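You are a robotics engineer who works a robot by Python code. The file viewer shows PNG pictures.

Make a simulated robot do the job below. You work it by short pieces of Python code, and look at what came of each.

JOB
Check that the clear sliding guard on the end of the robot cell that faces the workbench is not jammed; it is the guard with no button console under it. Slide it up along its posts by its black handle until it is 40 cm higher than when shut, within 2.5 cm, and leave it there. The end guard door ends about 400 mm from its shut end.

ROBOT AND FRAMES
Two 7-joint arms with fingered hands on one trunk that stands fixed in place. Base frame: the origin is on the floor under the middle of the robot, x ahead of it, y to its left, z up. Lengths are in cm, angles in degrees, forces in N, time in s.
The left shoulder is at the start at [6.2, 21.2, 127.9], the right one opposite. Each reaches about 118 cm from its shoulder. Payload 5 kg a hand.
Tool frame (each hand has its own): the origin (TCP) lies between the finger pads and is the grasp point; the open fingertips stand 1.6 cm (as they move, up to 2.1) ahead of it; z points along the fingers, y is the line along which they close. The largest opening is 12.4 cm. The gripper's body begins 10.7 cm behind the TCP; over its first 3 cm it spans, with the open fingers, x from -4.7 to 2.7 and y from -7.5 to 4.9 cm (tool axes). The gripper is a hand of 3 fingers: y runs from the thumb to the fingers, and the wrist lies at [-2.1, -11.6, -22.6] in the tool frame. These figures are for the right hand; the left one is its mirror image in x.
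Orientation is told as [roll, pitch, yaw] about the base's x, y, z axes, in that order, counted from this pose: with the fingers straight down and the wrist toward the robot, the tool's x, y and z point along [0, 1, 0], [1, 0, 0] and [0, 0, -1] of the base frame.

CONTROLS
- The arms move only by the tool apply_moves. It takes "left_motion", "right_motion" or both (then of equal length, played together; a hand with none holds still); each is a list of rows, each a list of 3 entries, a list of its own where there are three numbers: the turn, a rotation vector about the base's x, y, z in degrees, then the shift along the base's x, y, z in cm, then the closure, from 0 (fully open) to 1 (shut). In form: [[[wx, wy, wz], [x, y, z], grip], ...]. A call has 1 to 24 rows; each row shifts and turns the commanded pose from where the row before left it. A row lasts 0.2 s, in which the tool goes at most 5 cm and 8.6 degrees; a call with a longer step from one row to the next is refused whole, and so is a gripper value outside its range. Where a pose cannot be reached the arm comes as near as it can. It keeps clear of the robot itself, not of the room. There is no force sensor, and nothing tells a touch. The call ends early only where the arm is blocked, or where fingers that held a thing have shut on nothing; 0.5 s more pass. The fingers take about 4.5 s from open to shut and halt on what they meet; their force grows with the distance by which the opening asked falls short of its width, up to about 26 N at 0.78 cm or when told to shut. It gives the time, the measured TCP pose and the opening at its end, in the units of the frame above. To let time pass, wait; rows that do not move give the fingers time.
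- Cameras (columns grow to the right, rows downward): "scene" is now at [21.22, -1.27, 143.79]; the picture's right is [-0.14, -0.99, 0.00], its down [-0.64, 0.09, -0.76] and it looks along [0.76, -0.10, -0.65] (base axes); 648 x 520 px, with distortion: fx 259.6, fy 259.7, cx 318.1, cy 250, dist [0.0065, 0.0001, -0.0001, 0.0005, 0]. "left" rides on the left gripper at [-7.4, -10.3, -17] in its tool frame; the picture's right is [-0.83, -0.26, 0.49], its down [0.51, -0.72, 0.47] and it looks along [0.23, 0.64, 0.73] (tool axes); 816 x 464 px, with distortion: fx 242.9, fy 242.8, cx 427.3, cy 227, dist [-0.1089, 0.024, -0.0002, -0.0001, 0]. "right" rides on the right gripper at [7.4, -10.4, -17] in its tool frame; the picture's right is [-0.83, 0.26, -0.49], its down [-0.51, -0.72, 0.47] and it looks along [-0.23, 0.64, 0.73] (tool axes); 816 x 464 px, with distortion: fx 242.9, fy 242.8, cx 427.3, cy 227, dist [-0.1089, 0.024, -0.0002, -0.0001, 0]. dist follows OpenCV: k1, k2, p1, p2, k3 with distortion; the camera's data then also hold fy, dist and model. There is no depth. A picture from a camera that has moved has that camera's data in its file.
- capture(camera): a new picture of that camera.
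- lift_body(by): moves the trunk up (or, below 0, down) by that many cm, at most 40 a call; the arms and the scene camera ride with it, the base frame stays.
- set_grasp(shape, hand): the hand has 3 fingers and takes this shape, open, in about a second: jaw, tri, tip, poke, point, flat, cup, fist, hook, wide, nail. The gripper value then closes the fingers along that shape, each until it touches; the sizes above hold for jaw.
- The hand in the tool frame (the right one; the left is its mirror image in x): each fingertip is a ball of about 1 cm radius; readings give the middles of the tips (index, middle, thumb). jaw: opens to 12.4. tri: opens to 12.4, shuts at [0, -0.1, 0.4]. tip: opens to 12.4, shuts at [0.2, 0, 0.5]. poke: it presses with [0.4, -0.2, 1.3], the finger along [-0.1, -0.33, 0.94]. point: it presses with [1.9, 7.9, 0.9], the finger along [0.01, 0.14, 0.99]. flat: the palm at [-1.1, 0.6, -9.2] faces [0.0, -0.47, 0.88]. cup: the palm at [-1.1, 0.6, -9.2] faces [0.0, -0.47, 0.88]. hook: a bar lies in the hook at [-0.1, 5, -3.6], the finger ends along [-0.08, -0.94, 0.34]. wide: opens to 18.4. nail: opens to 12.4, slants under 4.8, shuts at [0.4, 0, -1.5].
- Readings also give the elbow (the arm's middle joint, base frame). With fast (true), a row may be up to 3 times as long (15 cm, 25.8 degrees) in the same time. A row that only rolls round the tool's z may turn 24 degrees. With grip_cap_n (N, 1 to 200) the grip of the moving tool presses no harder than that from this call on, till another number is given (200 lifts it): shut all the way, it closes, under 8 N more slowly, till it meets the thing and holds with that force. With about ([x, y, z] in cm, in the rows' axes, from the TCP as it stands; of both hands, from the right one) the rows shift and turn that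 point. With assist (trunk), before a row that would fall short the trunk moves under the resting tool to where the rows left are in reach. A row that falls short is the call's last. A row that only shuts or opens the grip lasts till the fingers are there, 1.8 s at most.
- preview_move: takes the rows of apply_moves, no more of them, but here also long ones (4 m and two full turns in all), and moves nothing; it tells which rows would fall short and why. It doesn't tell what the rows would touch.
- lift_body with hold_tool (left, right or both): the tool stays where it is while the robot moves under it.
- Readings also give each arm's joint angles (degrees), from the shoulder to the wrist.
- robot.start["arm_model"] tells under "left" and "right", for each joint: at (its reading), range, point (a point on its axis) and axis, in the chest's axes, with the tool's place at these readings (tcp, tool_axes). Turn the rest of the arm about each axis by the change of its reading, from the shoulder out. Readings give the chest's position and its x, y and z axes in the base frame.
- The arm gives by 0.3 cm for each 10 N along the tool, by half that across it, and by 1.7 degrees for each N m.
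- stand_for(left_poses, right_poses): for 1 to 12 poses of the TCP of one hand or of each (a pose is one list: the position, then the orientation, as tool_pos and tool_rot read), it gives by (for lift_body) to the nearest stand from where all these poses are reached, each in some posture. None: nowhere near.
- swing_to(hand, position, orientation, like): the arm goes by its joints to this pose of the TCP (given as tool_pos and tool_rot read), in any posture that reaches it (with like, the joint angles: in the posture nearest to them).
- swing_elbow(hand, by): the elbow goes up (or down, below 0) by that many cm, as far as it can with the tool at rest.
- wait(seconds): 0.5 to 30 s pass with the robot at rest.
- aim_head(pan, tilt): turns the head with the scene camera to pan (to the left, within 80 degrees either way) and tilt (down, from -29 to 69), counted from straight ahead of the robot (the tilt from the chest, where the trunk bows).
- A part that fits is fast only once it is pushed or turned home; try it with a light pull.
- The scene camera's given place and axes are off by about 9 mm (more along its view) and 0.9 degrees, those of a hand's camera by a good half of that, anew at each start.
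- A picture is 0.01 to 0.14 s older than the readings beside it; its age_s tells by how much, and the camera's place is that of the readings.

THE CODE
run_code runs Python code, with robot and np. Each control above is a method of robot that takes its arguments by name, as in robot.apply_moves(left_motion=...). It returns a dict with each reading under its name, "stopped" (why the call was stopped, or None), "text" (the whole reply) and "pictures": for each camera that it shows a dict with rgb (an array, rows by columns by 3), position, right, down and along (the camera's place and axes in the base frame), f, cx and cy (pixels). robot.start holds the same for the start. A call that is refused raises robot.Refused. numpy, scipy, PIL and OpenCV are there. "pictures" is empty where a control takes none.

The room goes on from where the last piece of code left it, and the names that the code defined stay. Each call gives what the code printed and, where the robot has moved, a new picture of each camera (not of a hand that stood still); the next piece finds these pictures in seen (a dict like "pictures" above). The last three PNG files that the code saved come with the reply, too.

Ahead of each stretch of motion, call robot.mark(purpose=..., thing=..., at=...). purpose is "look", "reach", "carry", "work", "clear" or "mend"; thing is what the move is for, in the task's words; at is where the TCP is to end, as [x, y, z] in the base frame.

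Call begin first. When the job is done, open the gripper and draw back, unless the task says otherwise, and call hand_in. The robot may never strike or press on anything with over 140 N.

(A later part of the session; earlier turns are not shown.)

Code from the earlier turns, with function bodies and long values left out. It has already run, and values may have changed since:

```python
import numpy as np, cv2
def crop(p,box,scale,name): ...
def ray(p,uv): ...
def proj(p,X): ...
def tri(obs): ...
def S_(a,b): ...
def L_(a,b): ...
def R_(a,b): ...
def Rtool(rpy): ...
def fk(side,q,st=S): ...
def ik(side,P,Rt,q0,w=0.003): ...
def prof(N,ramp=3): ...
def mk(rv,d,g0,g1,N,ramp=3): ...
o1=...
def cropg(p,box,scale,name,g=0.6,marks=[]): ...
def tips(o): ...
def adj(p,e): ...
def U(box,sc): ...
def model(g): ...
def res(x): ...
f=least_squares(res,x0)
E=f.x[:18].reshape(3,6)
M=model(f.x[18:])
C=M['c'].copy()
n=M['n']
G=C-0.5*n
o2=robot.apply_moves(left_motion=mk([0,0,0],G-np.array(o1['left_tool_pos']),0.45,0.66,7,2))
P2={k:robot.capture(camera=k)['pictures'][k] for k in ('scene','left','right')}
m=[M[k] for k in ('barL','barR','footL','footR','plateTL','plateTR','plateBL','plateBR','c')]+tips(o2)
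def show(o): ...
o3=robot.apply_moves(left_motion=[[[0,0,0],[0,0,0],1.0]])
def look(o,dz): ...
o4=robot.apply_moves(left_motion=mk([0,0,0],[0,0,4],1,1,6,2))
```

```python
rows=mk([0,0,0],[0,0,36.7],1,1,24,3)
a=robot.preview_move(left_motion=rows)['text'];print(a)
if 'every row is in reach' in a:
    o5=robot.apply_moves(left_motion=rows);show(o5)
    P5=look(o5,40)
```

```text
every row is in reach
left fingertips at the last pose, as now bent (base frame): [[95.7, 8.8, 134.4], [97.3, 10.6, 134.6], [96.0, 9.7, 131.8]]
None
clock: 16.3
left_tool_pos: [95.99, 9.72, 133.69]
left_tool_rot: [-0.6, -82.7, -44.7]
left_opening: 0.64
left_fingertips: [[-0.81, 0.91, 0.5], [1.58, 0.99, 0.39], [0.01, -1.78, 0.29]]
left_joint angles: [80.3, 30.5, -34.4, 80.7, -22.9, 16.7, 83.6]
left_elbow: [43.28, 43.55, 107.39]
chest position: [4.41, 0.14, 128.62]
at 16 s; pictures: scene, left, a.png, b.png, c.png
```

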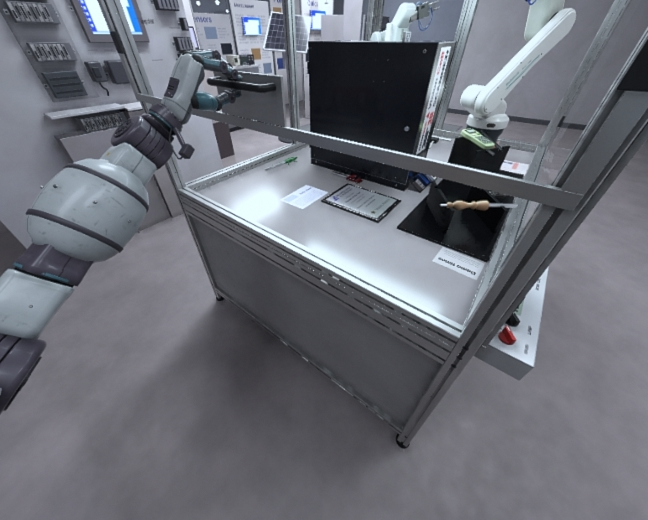

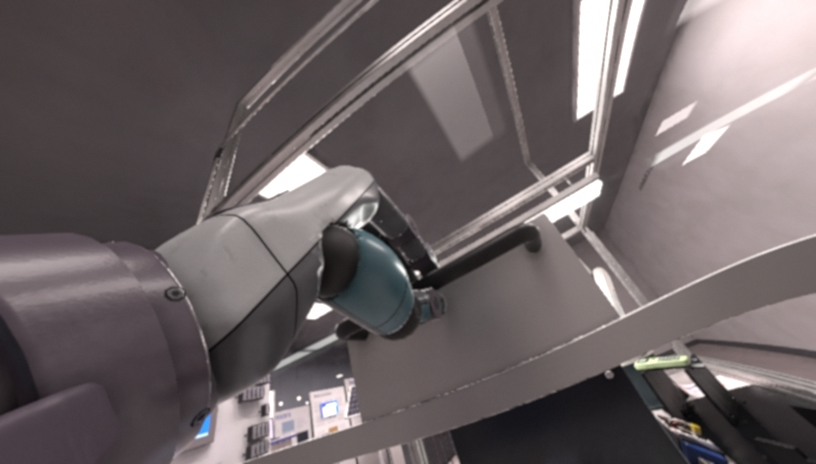

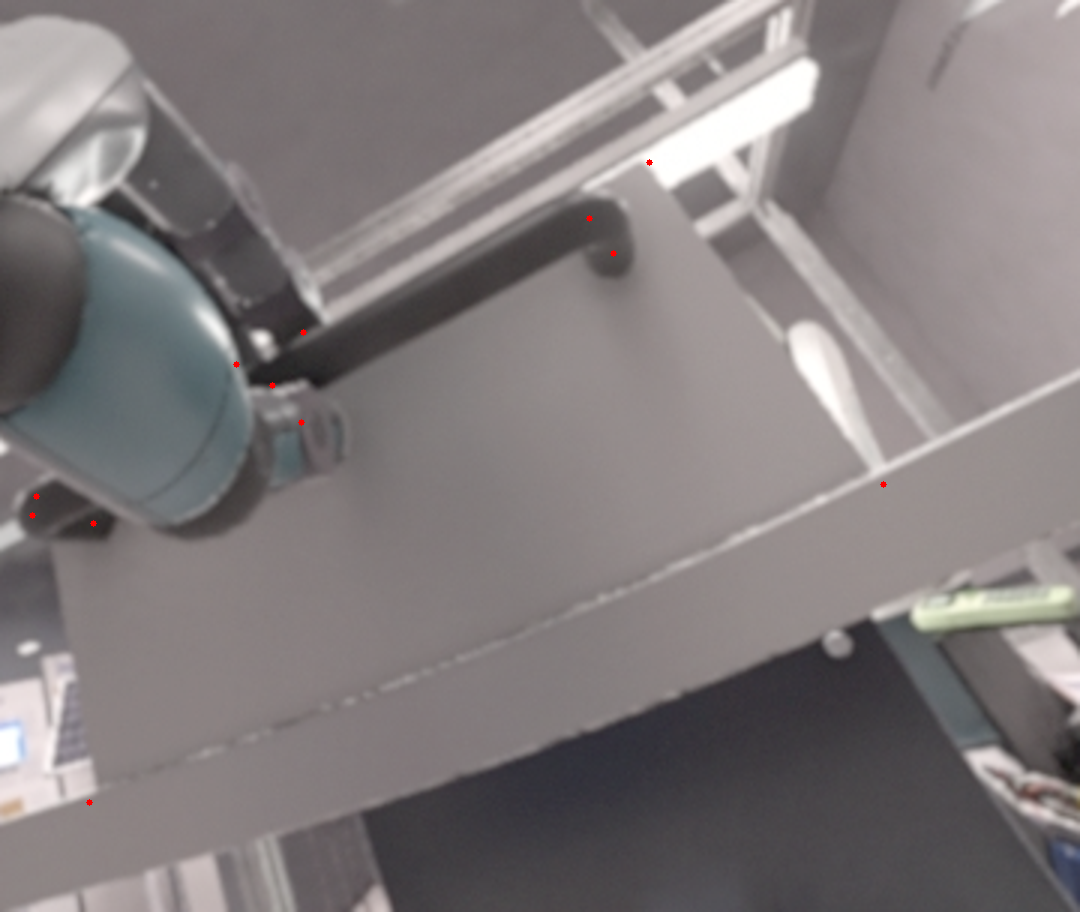

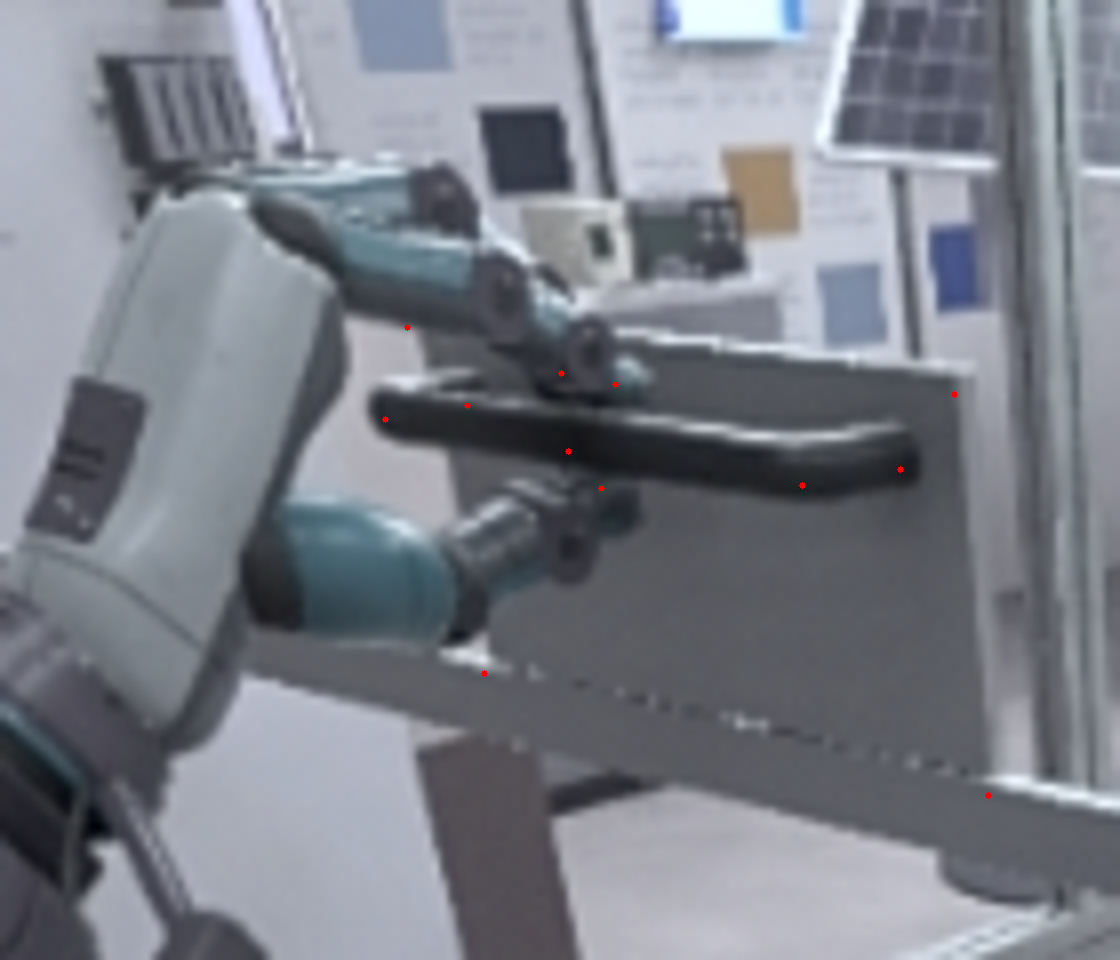

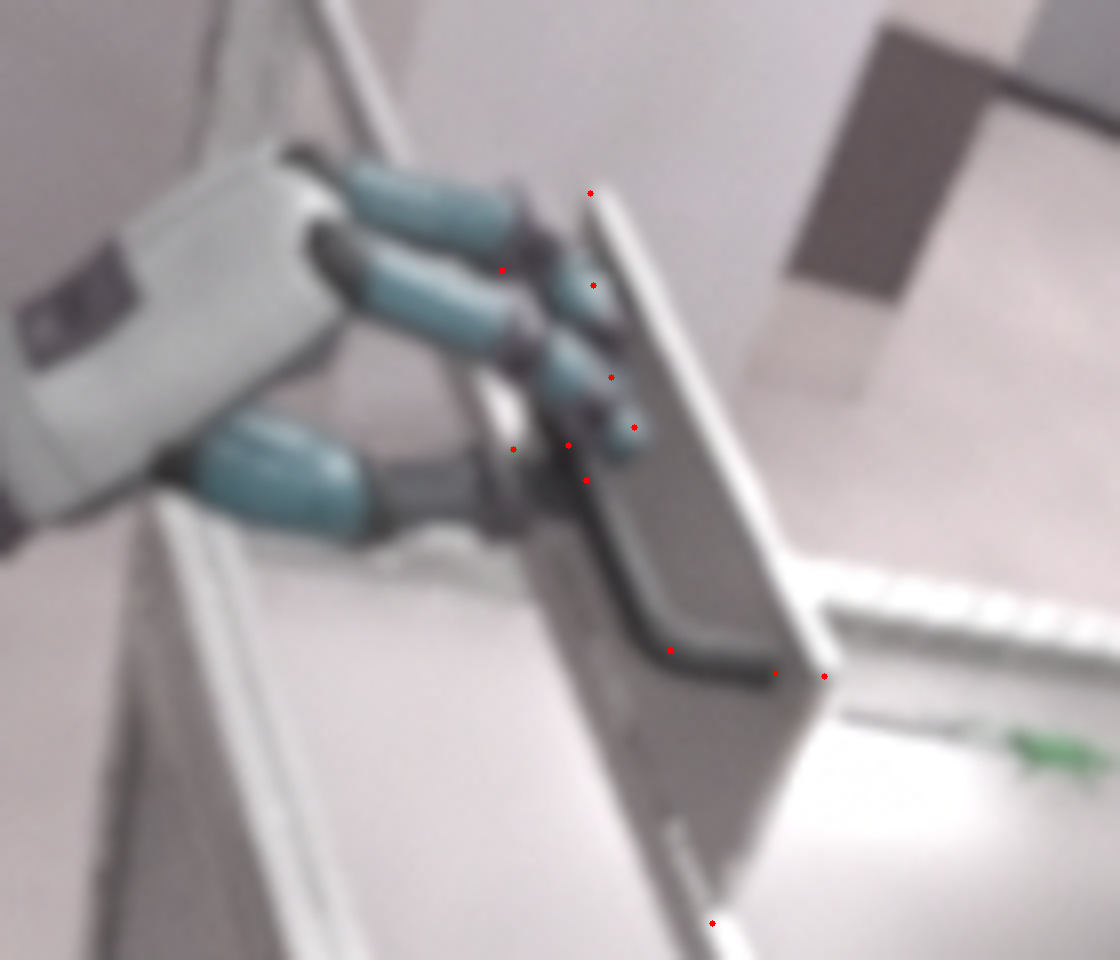

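```python
end=np.array(o5['left_tool_pos'])+14*n
robot.mark(purpose='clear',thing='black handle of the sliding guard',at=[float(x) for x in end])
o6=robot.apply_moves(left_motion=[[[0,0,0],[0,0,0],0.66]]);show(o6)
P6=look(o6,40)
```

```text
None
clock: 17.8
left_tool_pos: [95.83, 9.84, 133.63]
left_tool_rot: [0.3, -82.9, -45.5]
left_opening: 4.27
left_fingertips: [[-0.81, 3.0, 0.46], [1.62, 2.96, 0.57], [0.03, -3.17, 0.21]]
left_joint angles: [80.3, 30.4, -34.3, 80.6, -22.9, 16.9, 83.5]
left_elbow: [43.14, 43.29, 107.31]
chest position: [4.33, -0.0, 128.63]
at 18 s; pictures: scene, left, a.png, b.png, c.png
```

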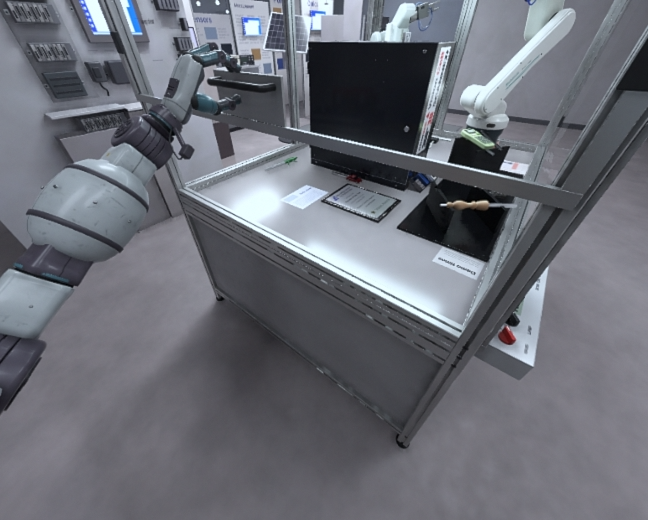

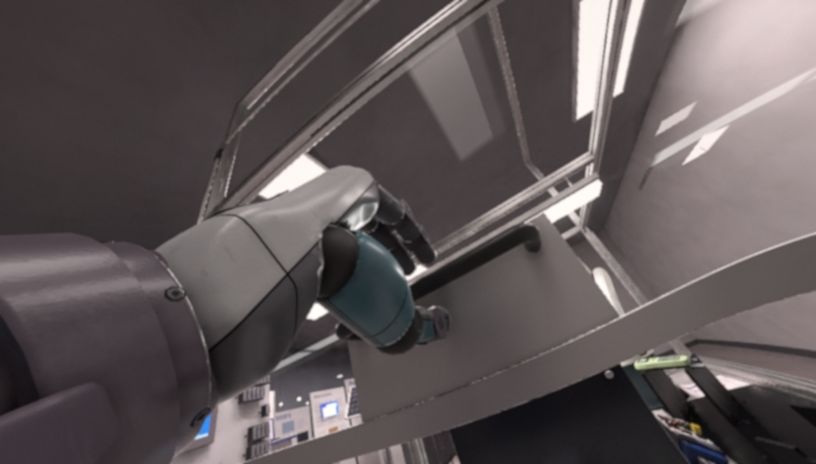

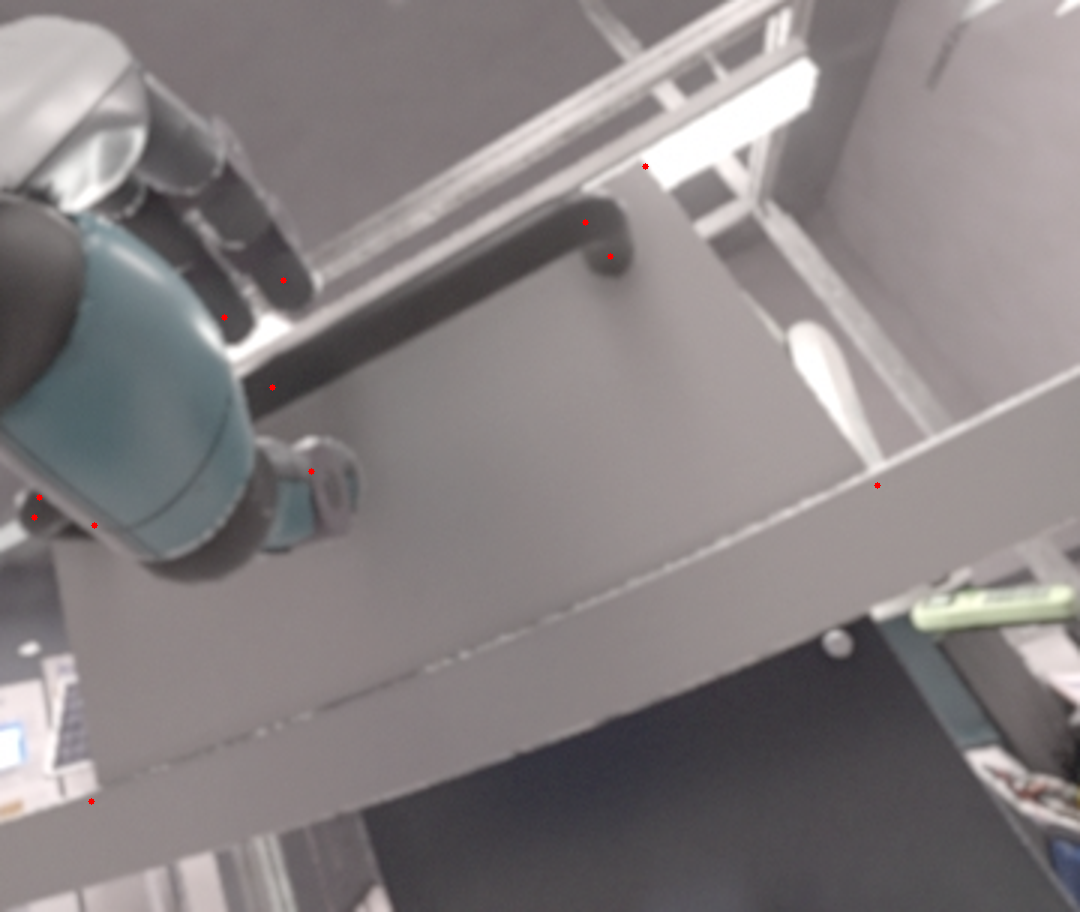

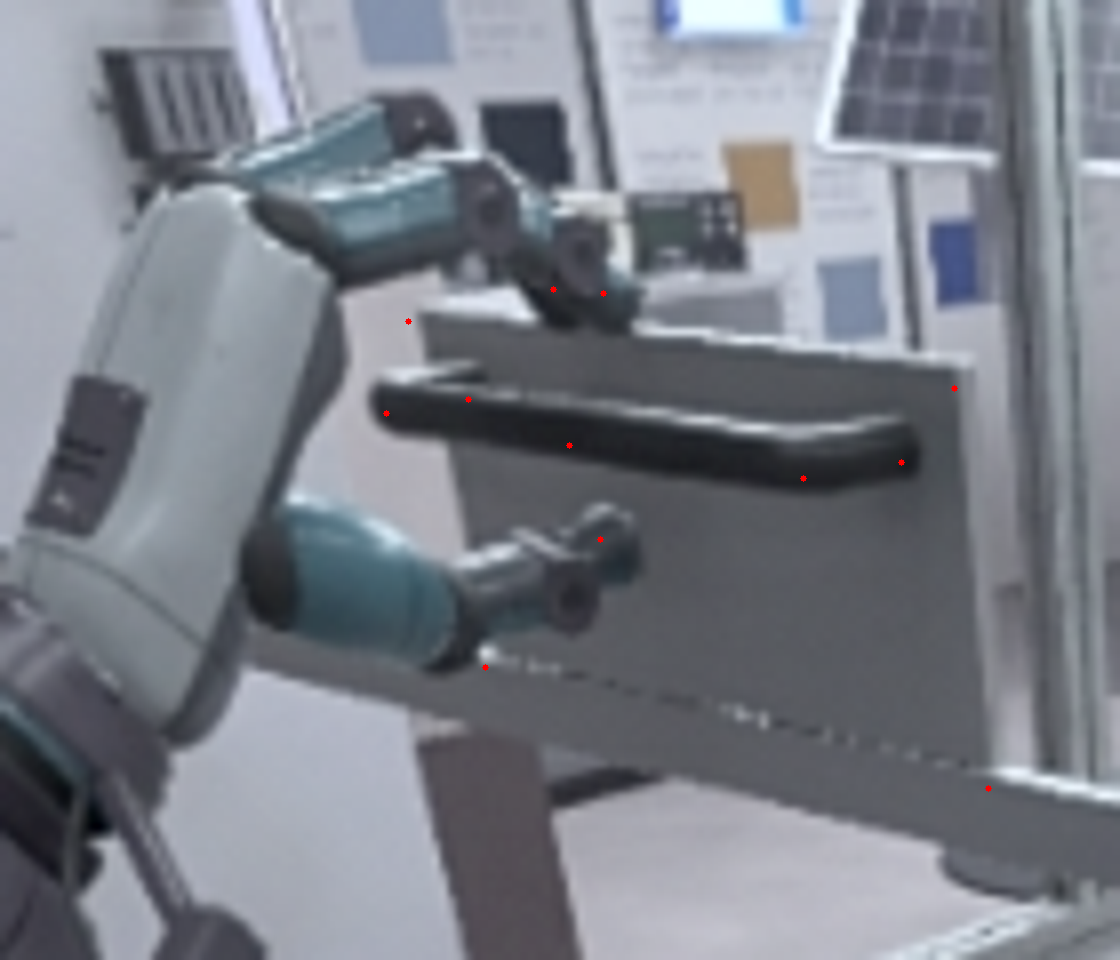

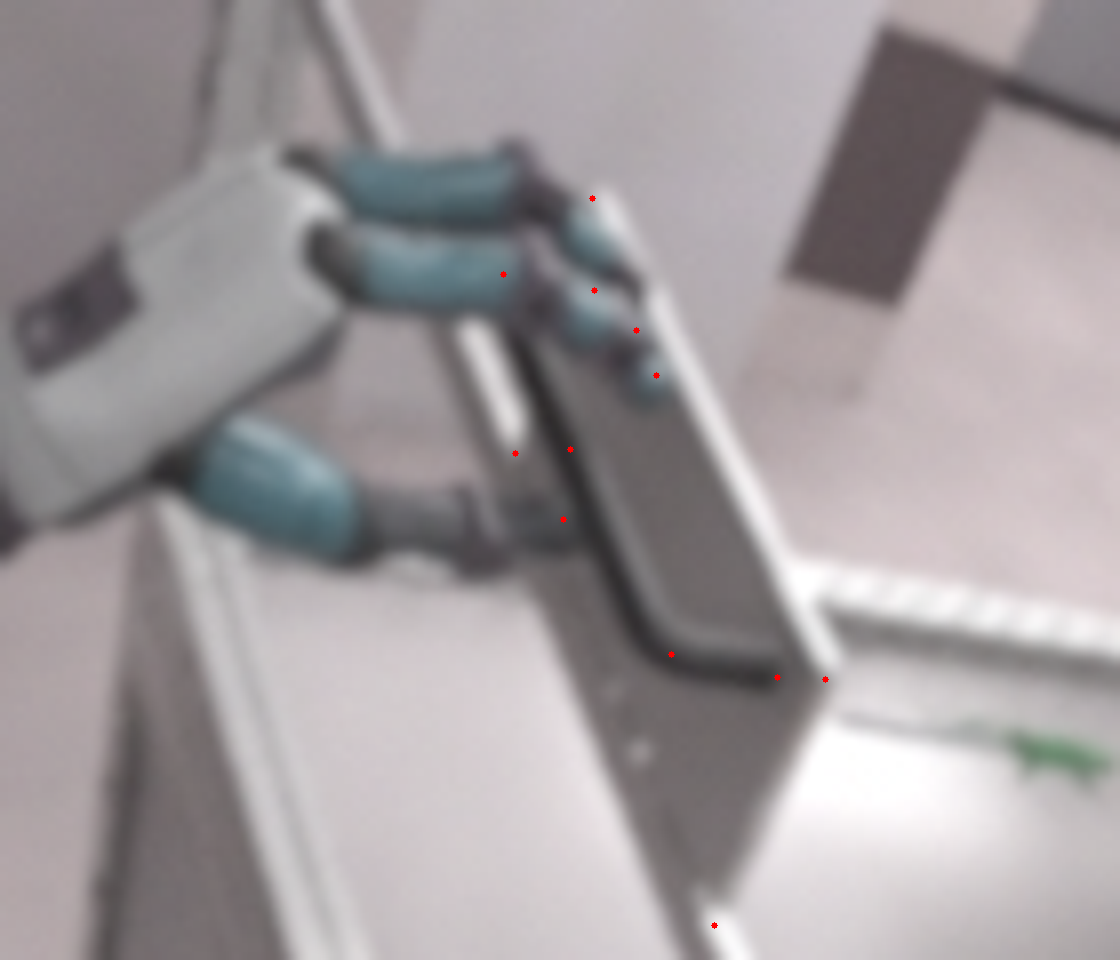

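```python
d=16*n;end=np.array(o6['left_tool_pos'])+d
rows=mk([0,0,0],d,0.66,0,10,2)
a=robot.preview_move(left_motion=rows)['text'];print(a)
if 'every row is in reach' in a:
    robot.mark(purpose='clear',thing='black handle of the sliding guard',at=[float(x) for x in end])
    o7=robot.apply_moves(left_motion=rows);show(o7)
    o8=robot.wait(seconds=1.5);show(o8)
    P7=look(o8,40)
```

```text
every row is in reach
left fingertips at the last pose, as now bent (base frame): [[84.5, 20.0, 136.6], [86.3, 21.6, 136.6], [84.5, 21.1, 130.5]]
None
clock: 20.3
left_tool_pos: [84.61, 21.02, 133.65]
left_tool_rot: [0.1, -82.9, -45.5]
left_opening: 9.29
left_fingertips: [[-0.88, 5.59, 0.45], [1.58, 5.73, 0.52], [0.12, -5.9, 0.37]]
left_joint angles: [68.4, 46.6, -26.5, 98.0, -16.7, 15.9, 86.6]
left_elbow: [32.47, 54.95, 105.79]
chest position: [4.33, 0.01, 128.63]
None
clock: 21.9
left_tool_pos: [84.63, 20.98, 133.66]
left_tool_rot: [0.3, -82.9, -45.6]
left_opening: 11.72
left_fingertips: [[-0.91, 7.11, 0.4], [1.46, 7.06, 0.52], [-0.01, -7.27, 0.2]]
left_joint angles: [68.4, 46.5, -26.5, 98.0, -16.8, 15.9, 86.6]
left_elbow: [32.53, 54.65, 106.01]
chest position: [4.33, -0.0, 128.63]
at 23 s; pictures: scene, left, a.png, b.png, c.png
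```

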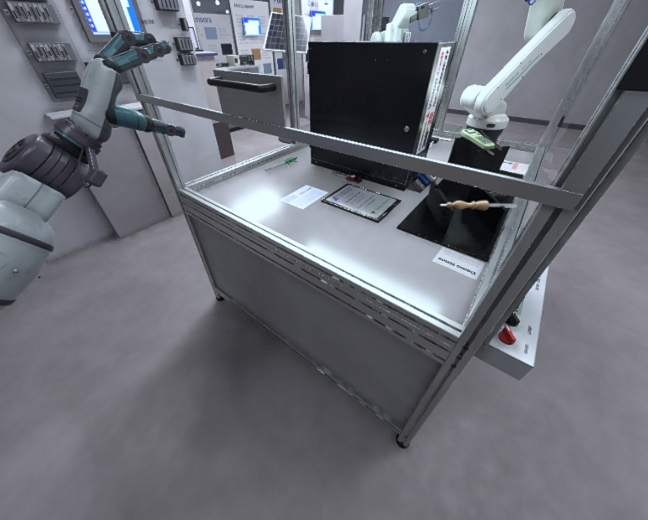

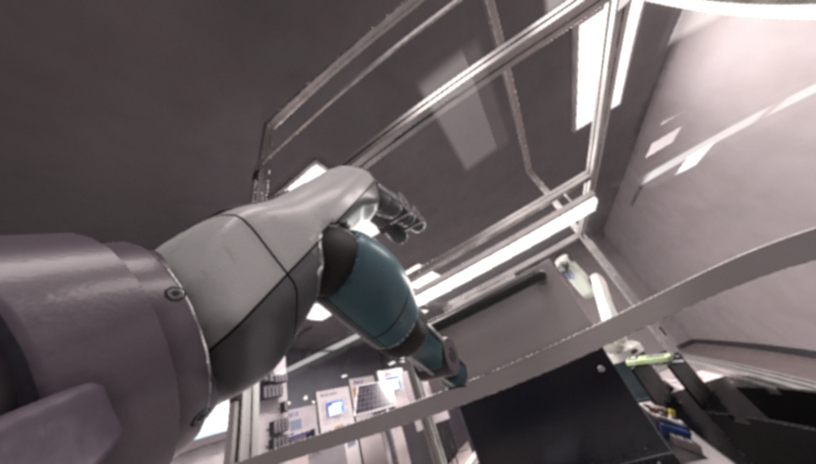

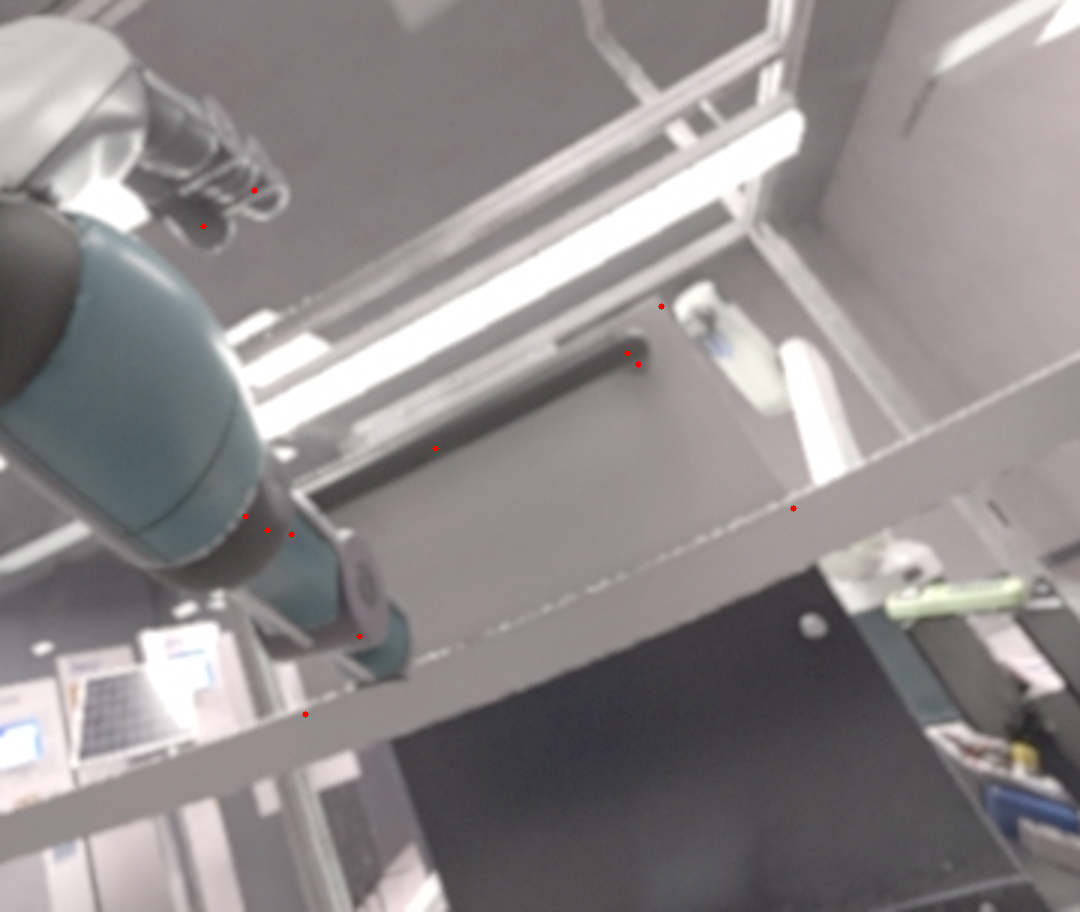

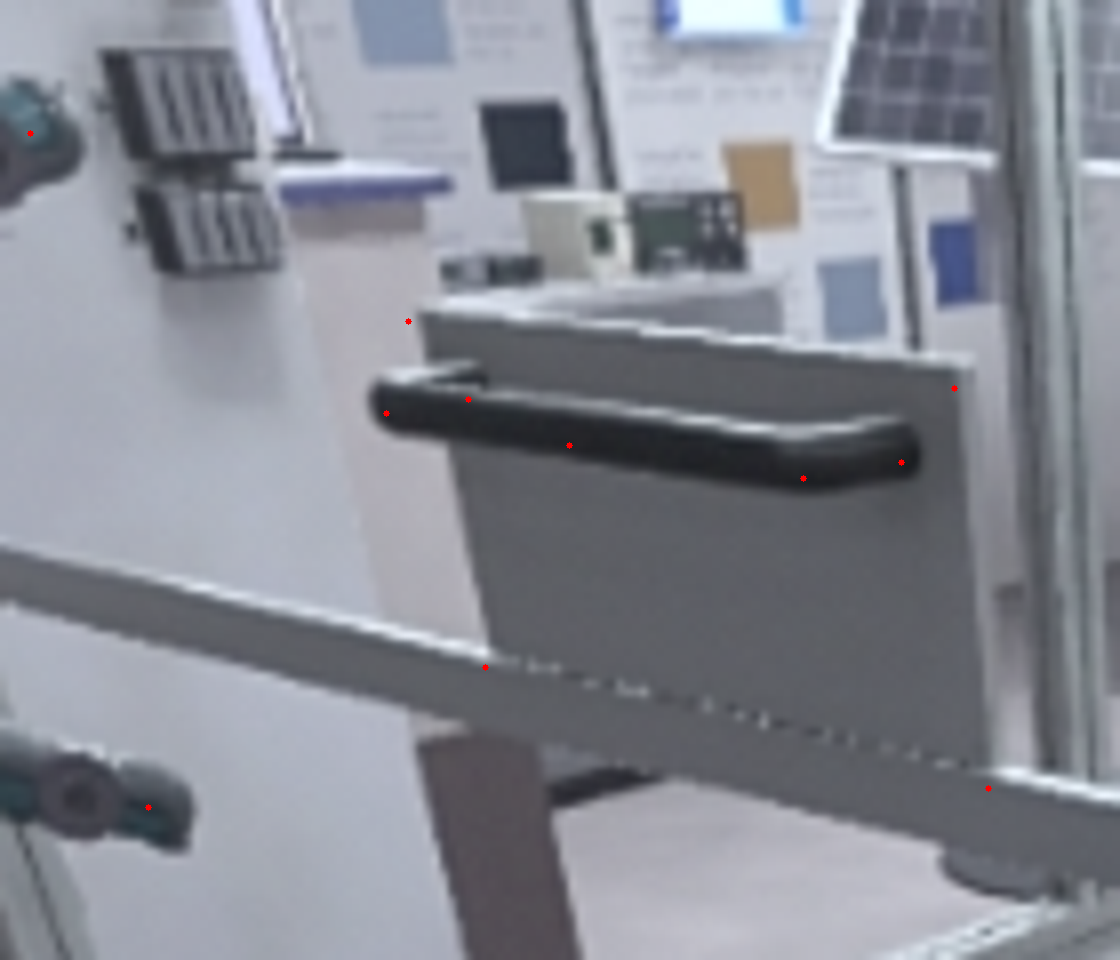

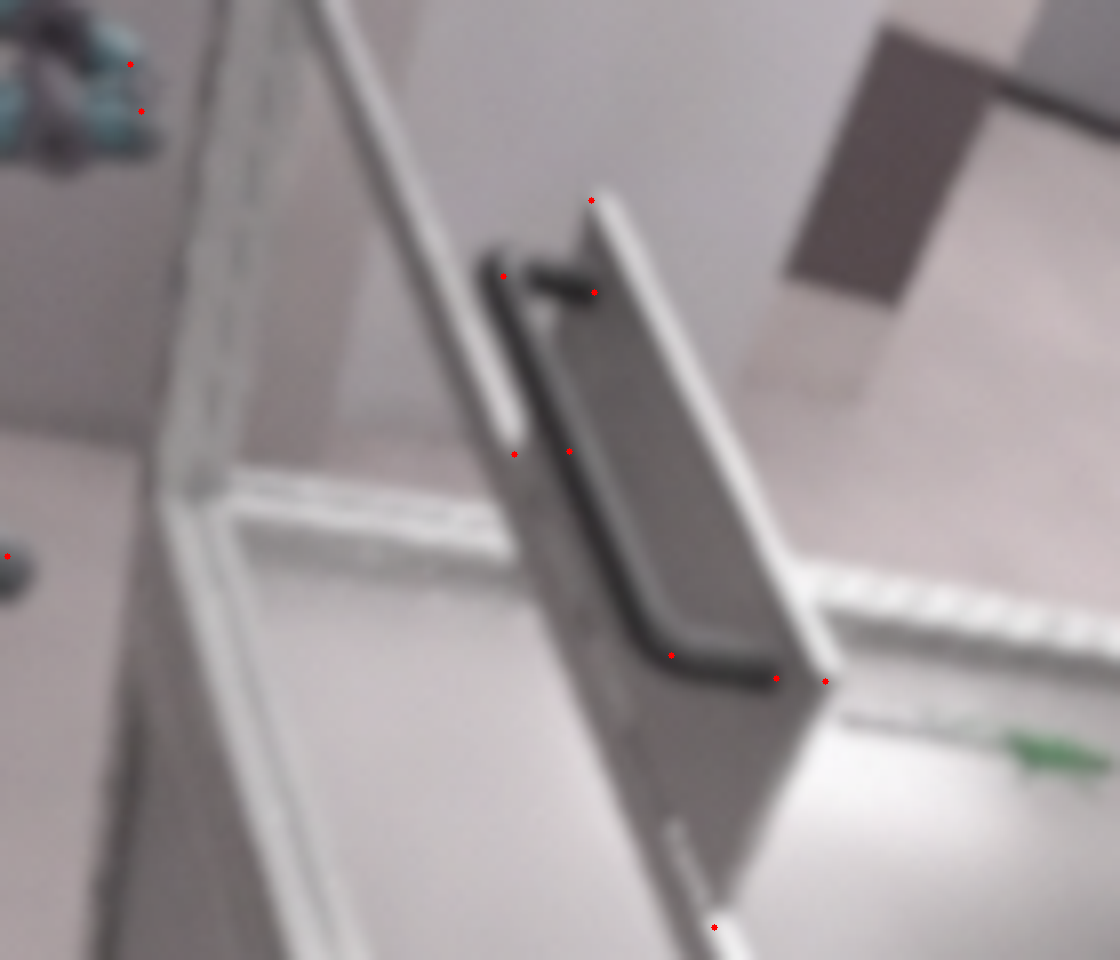

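Request:
hand_in()

```text
Handed in.
```

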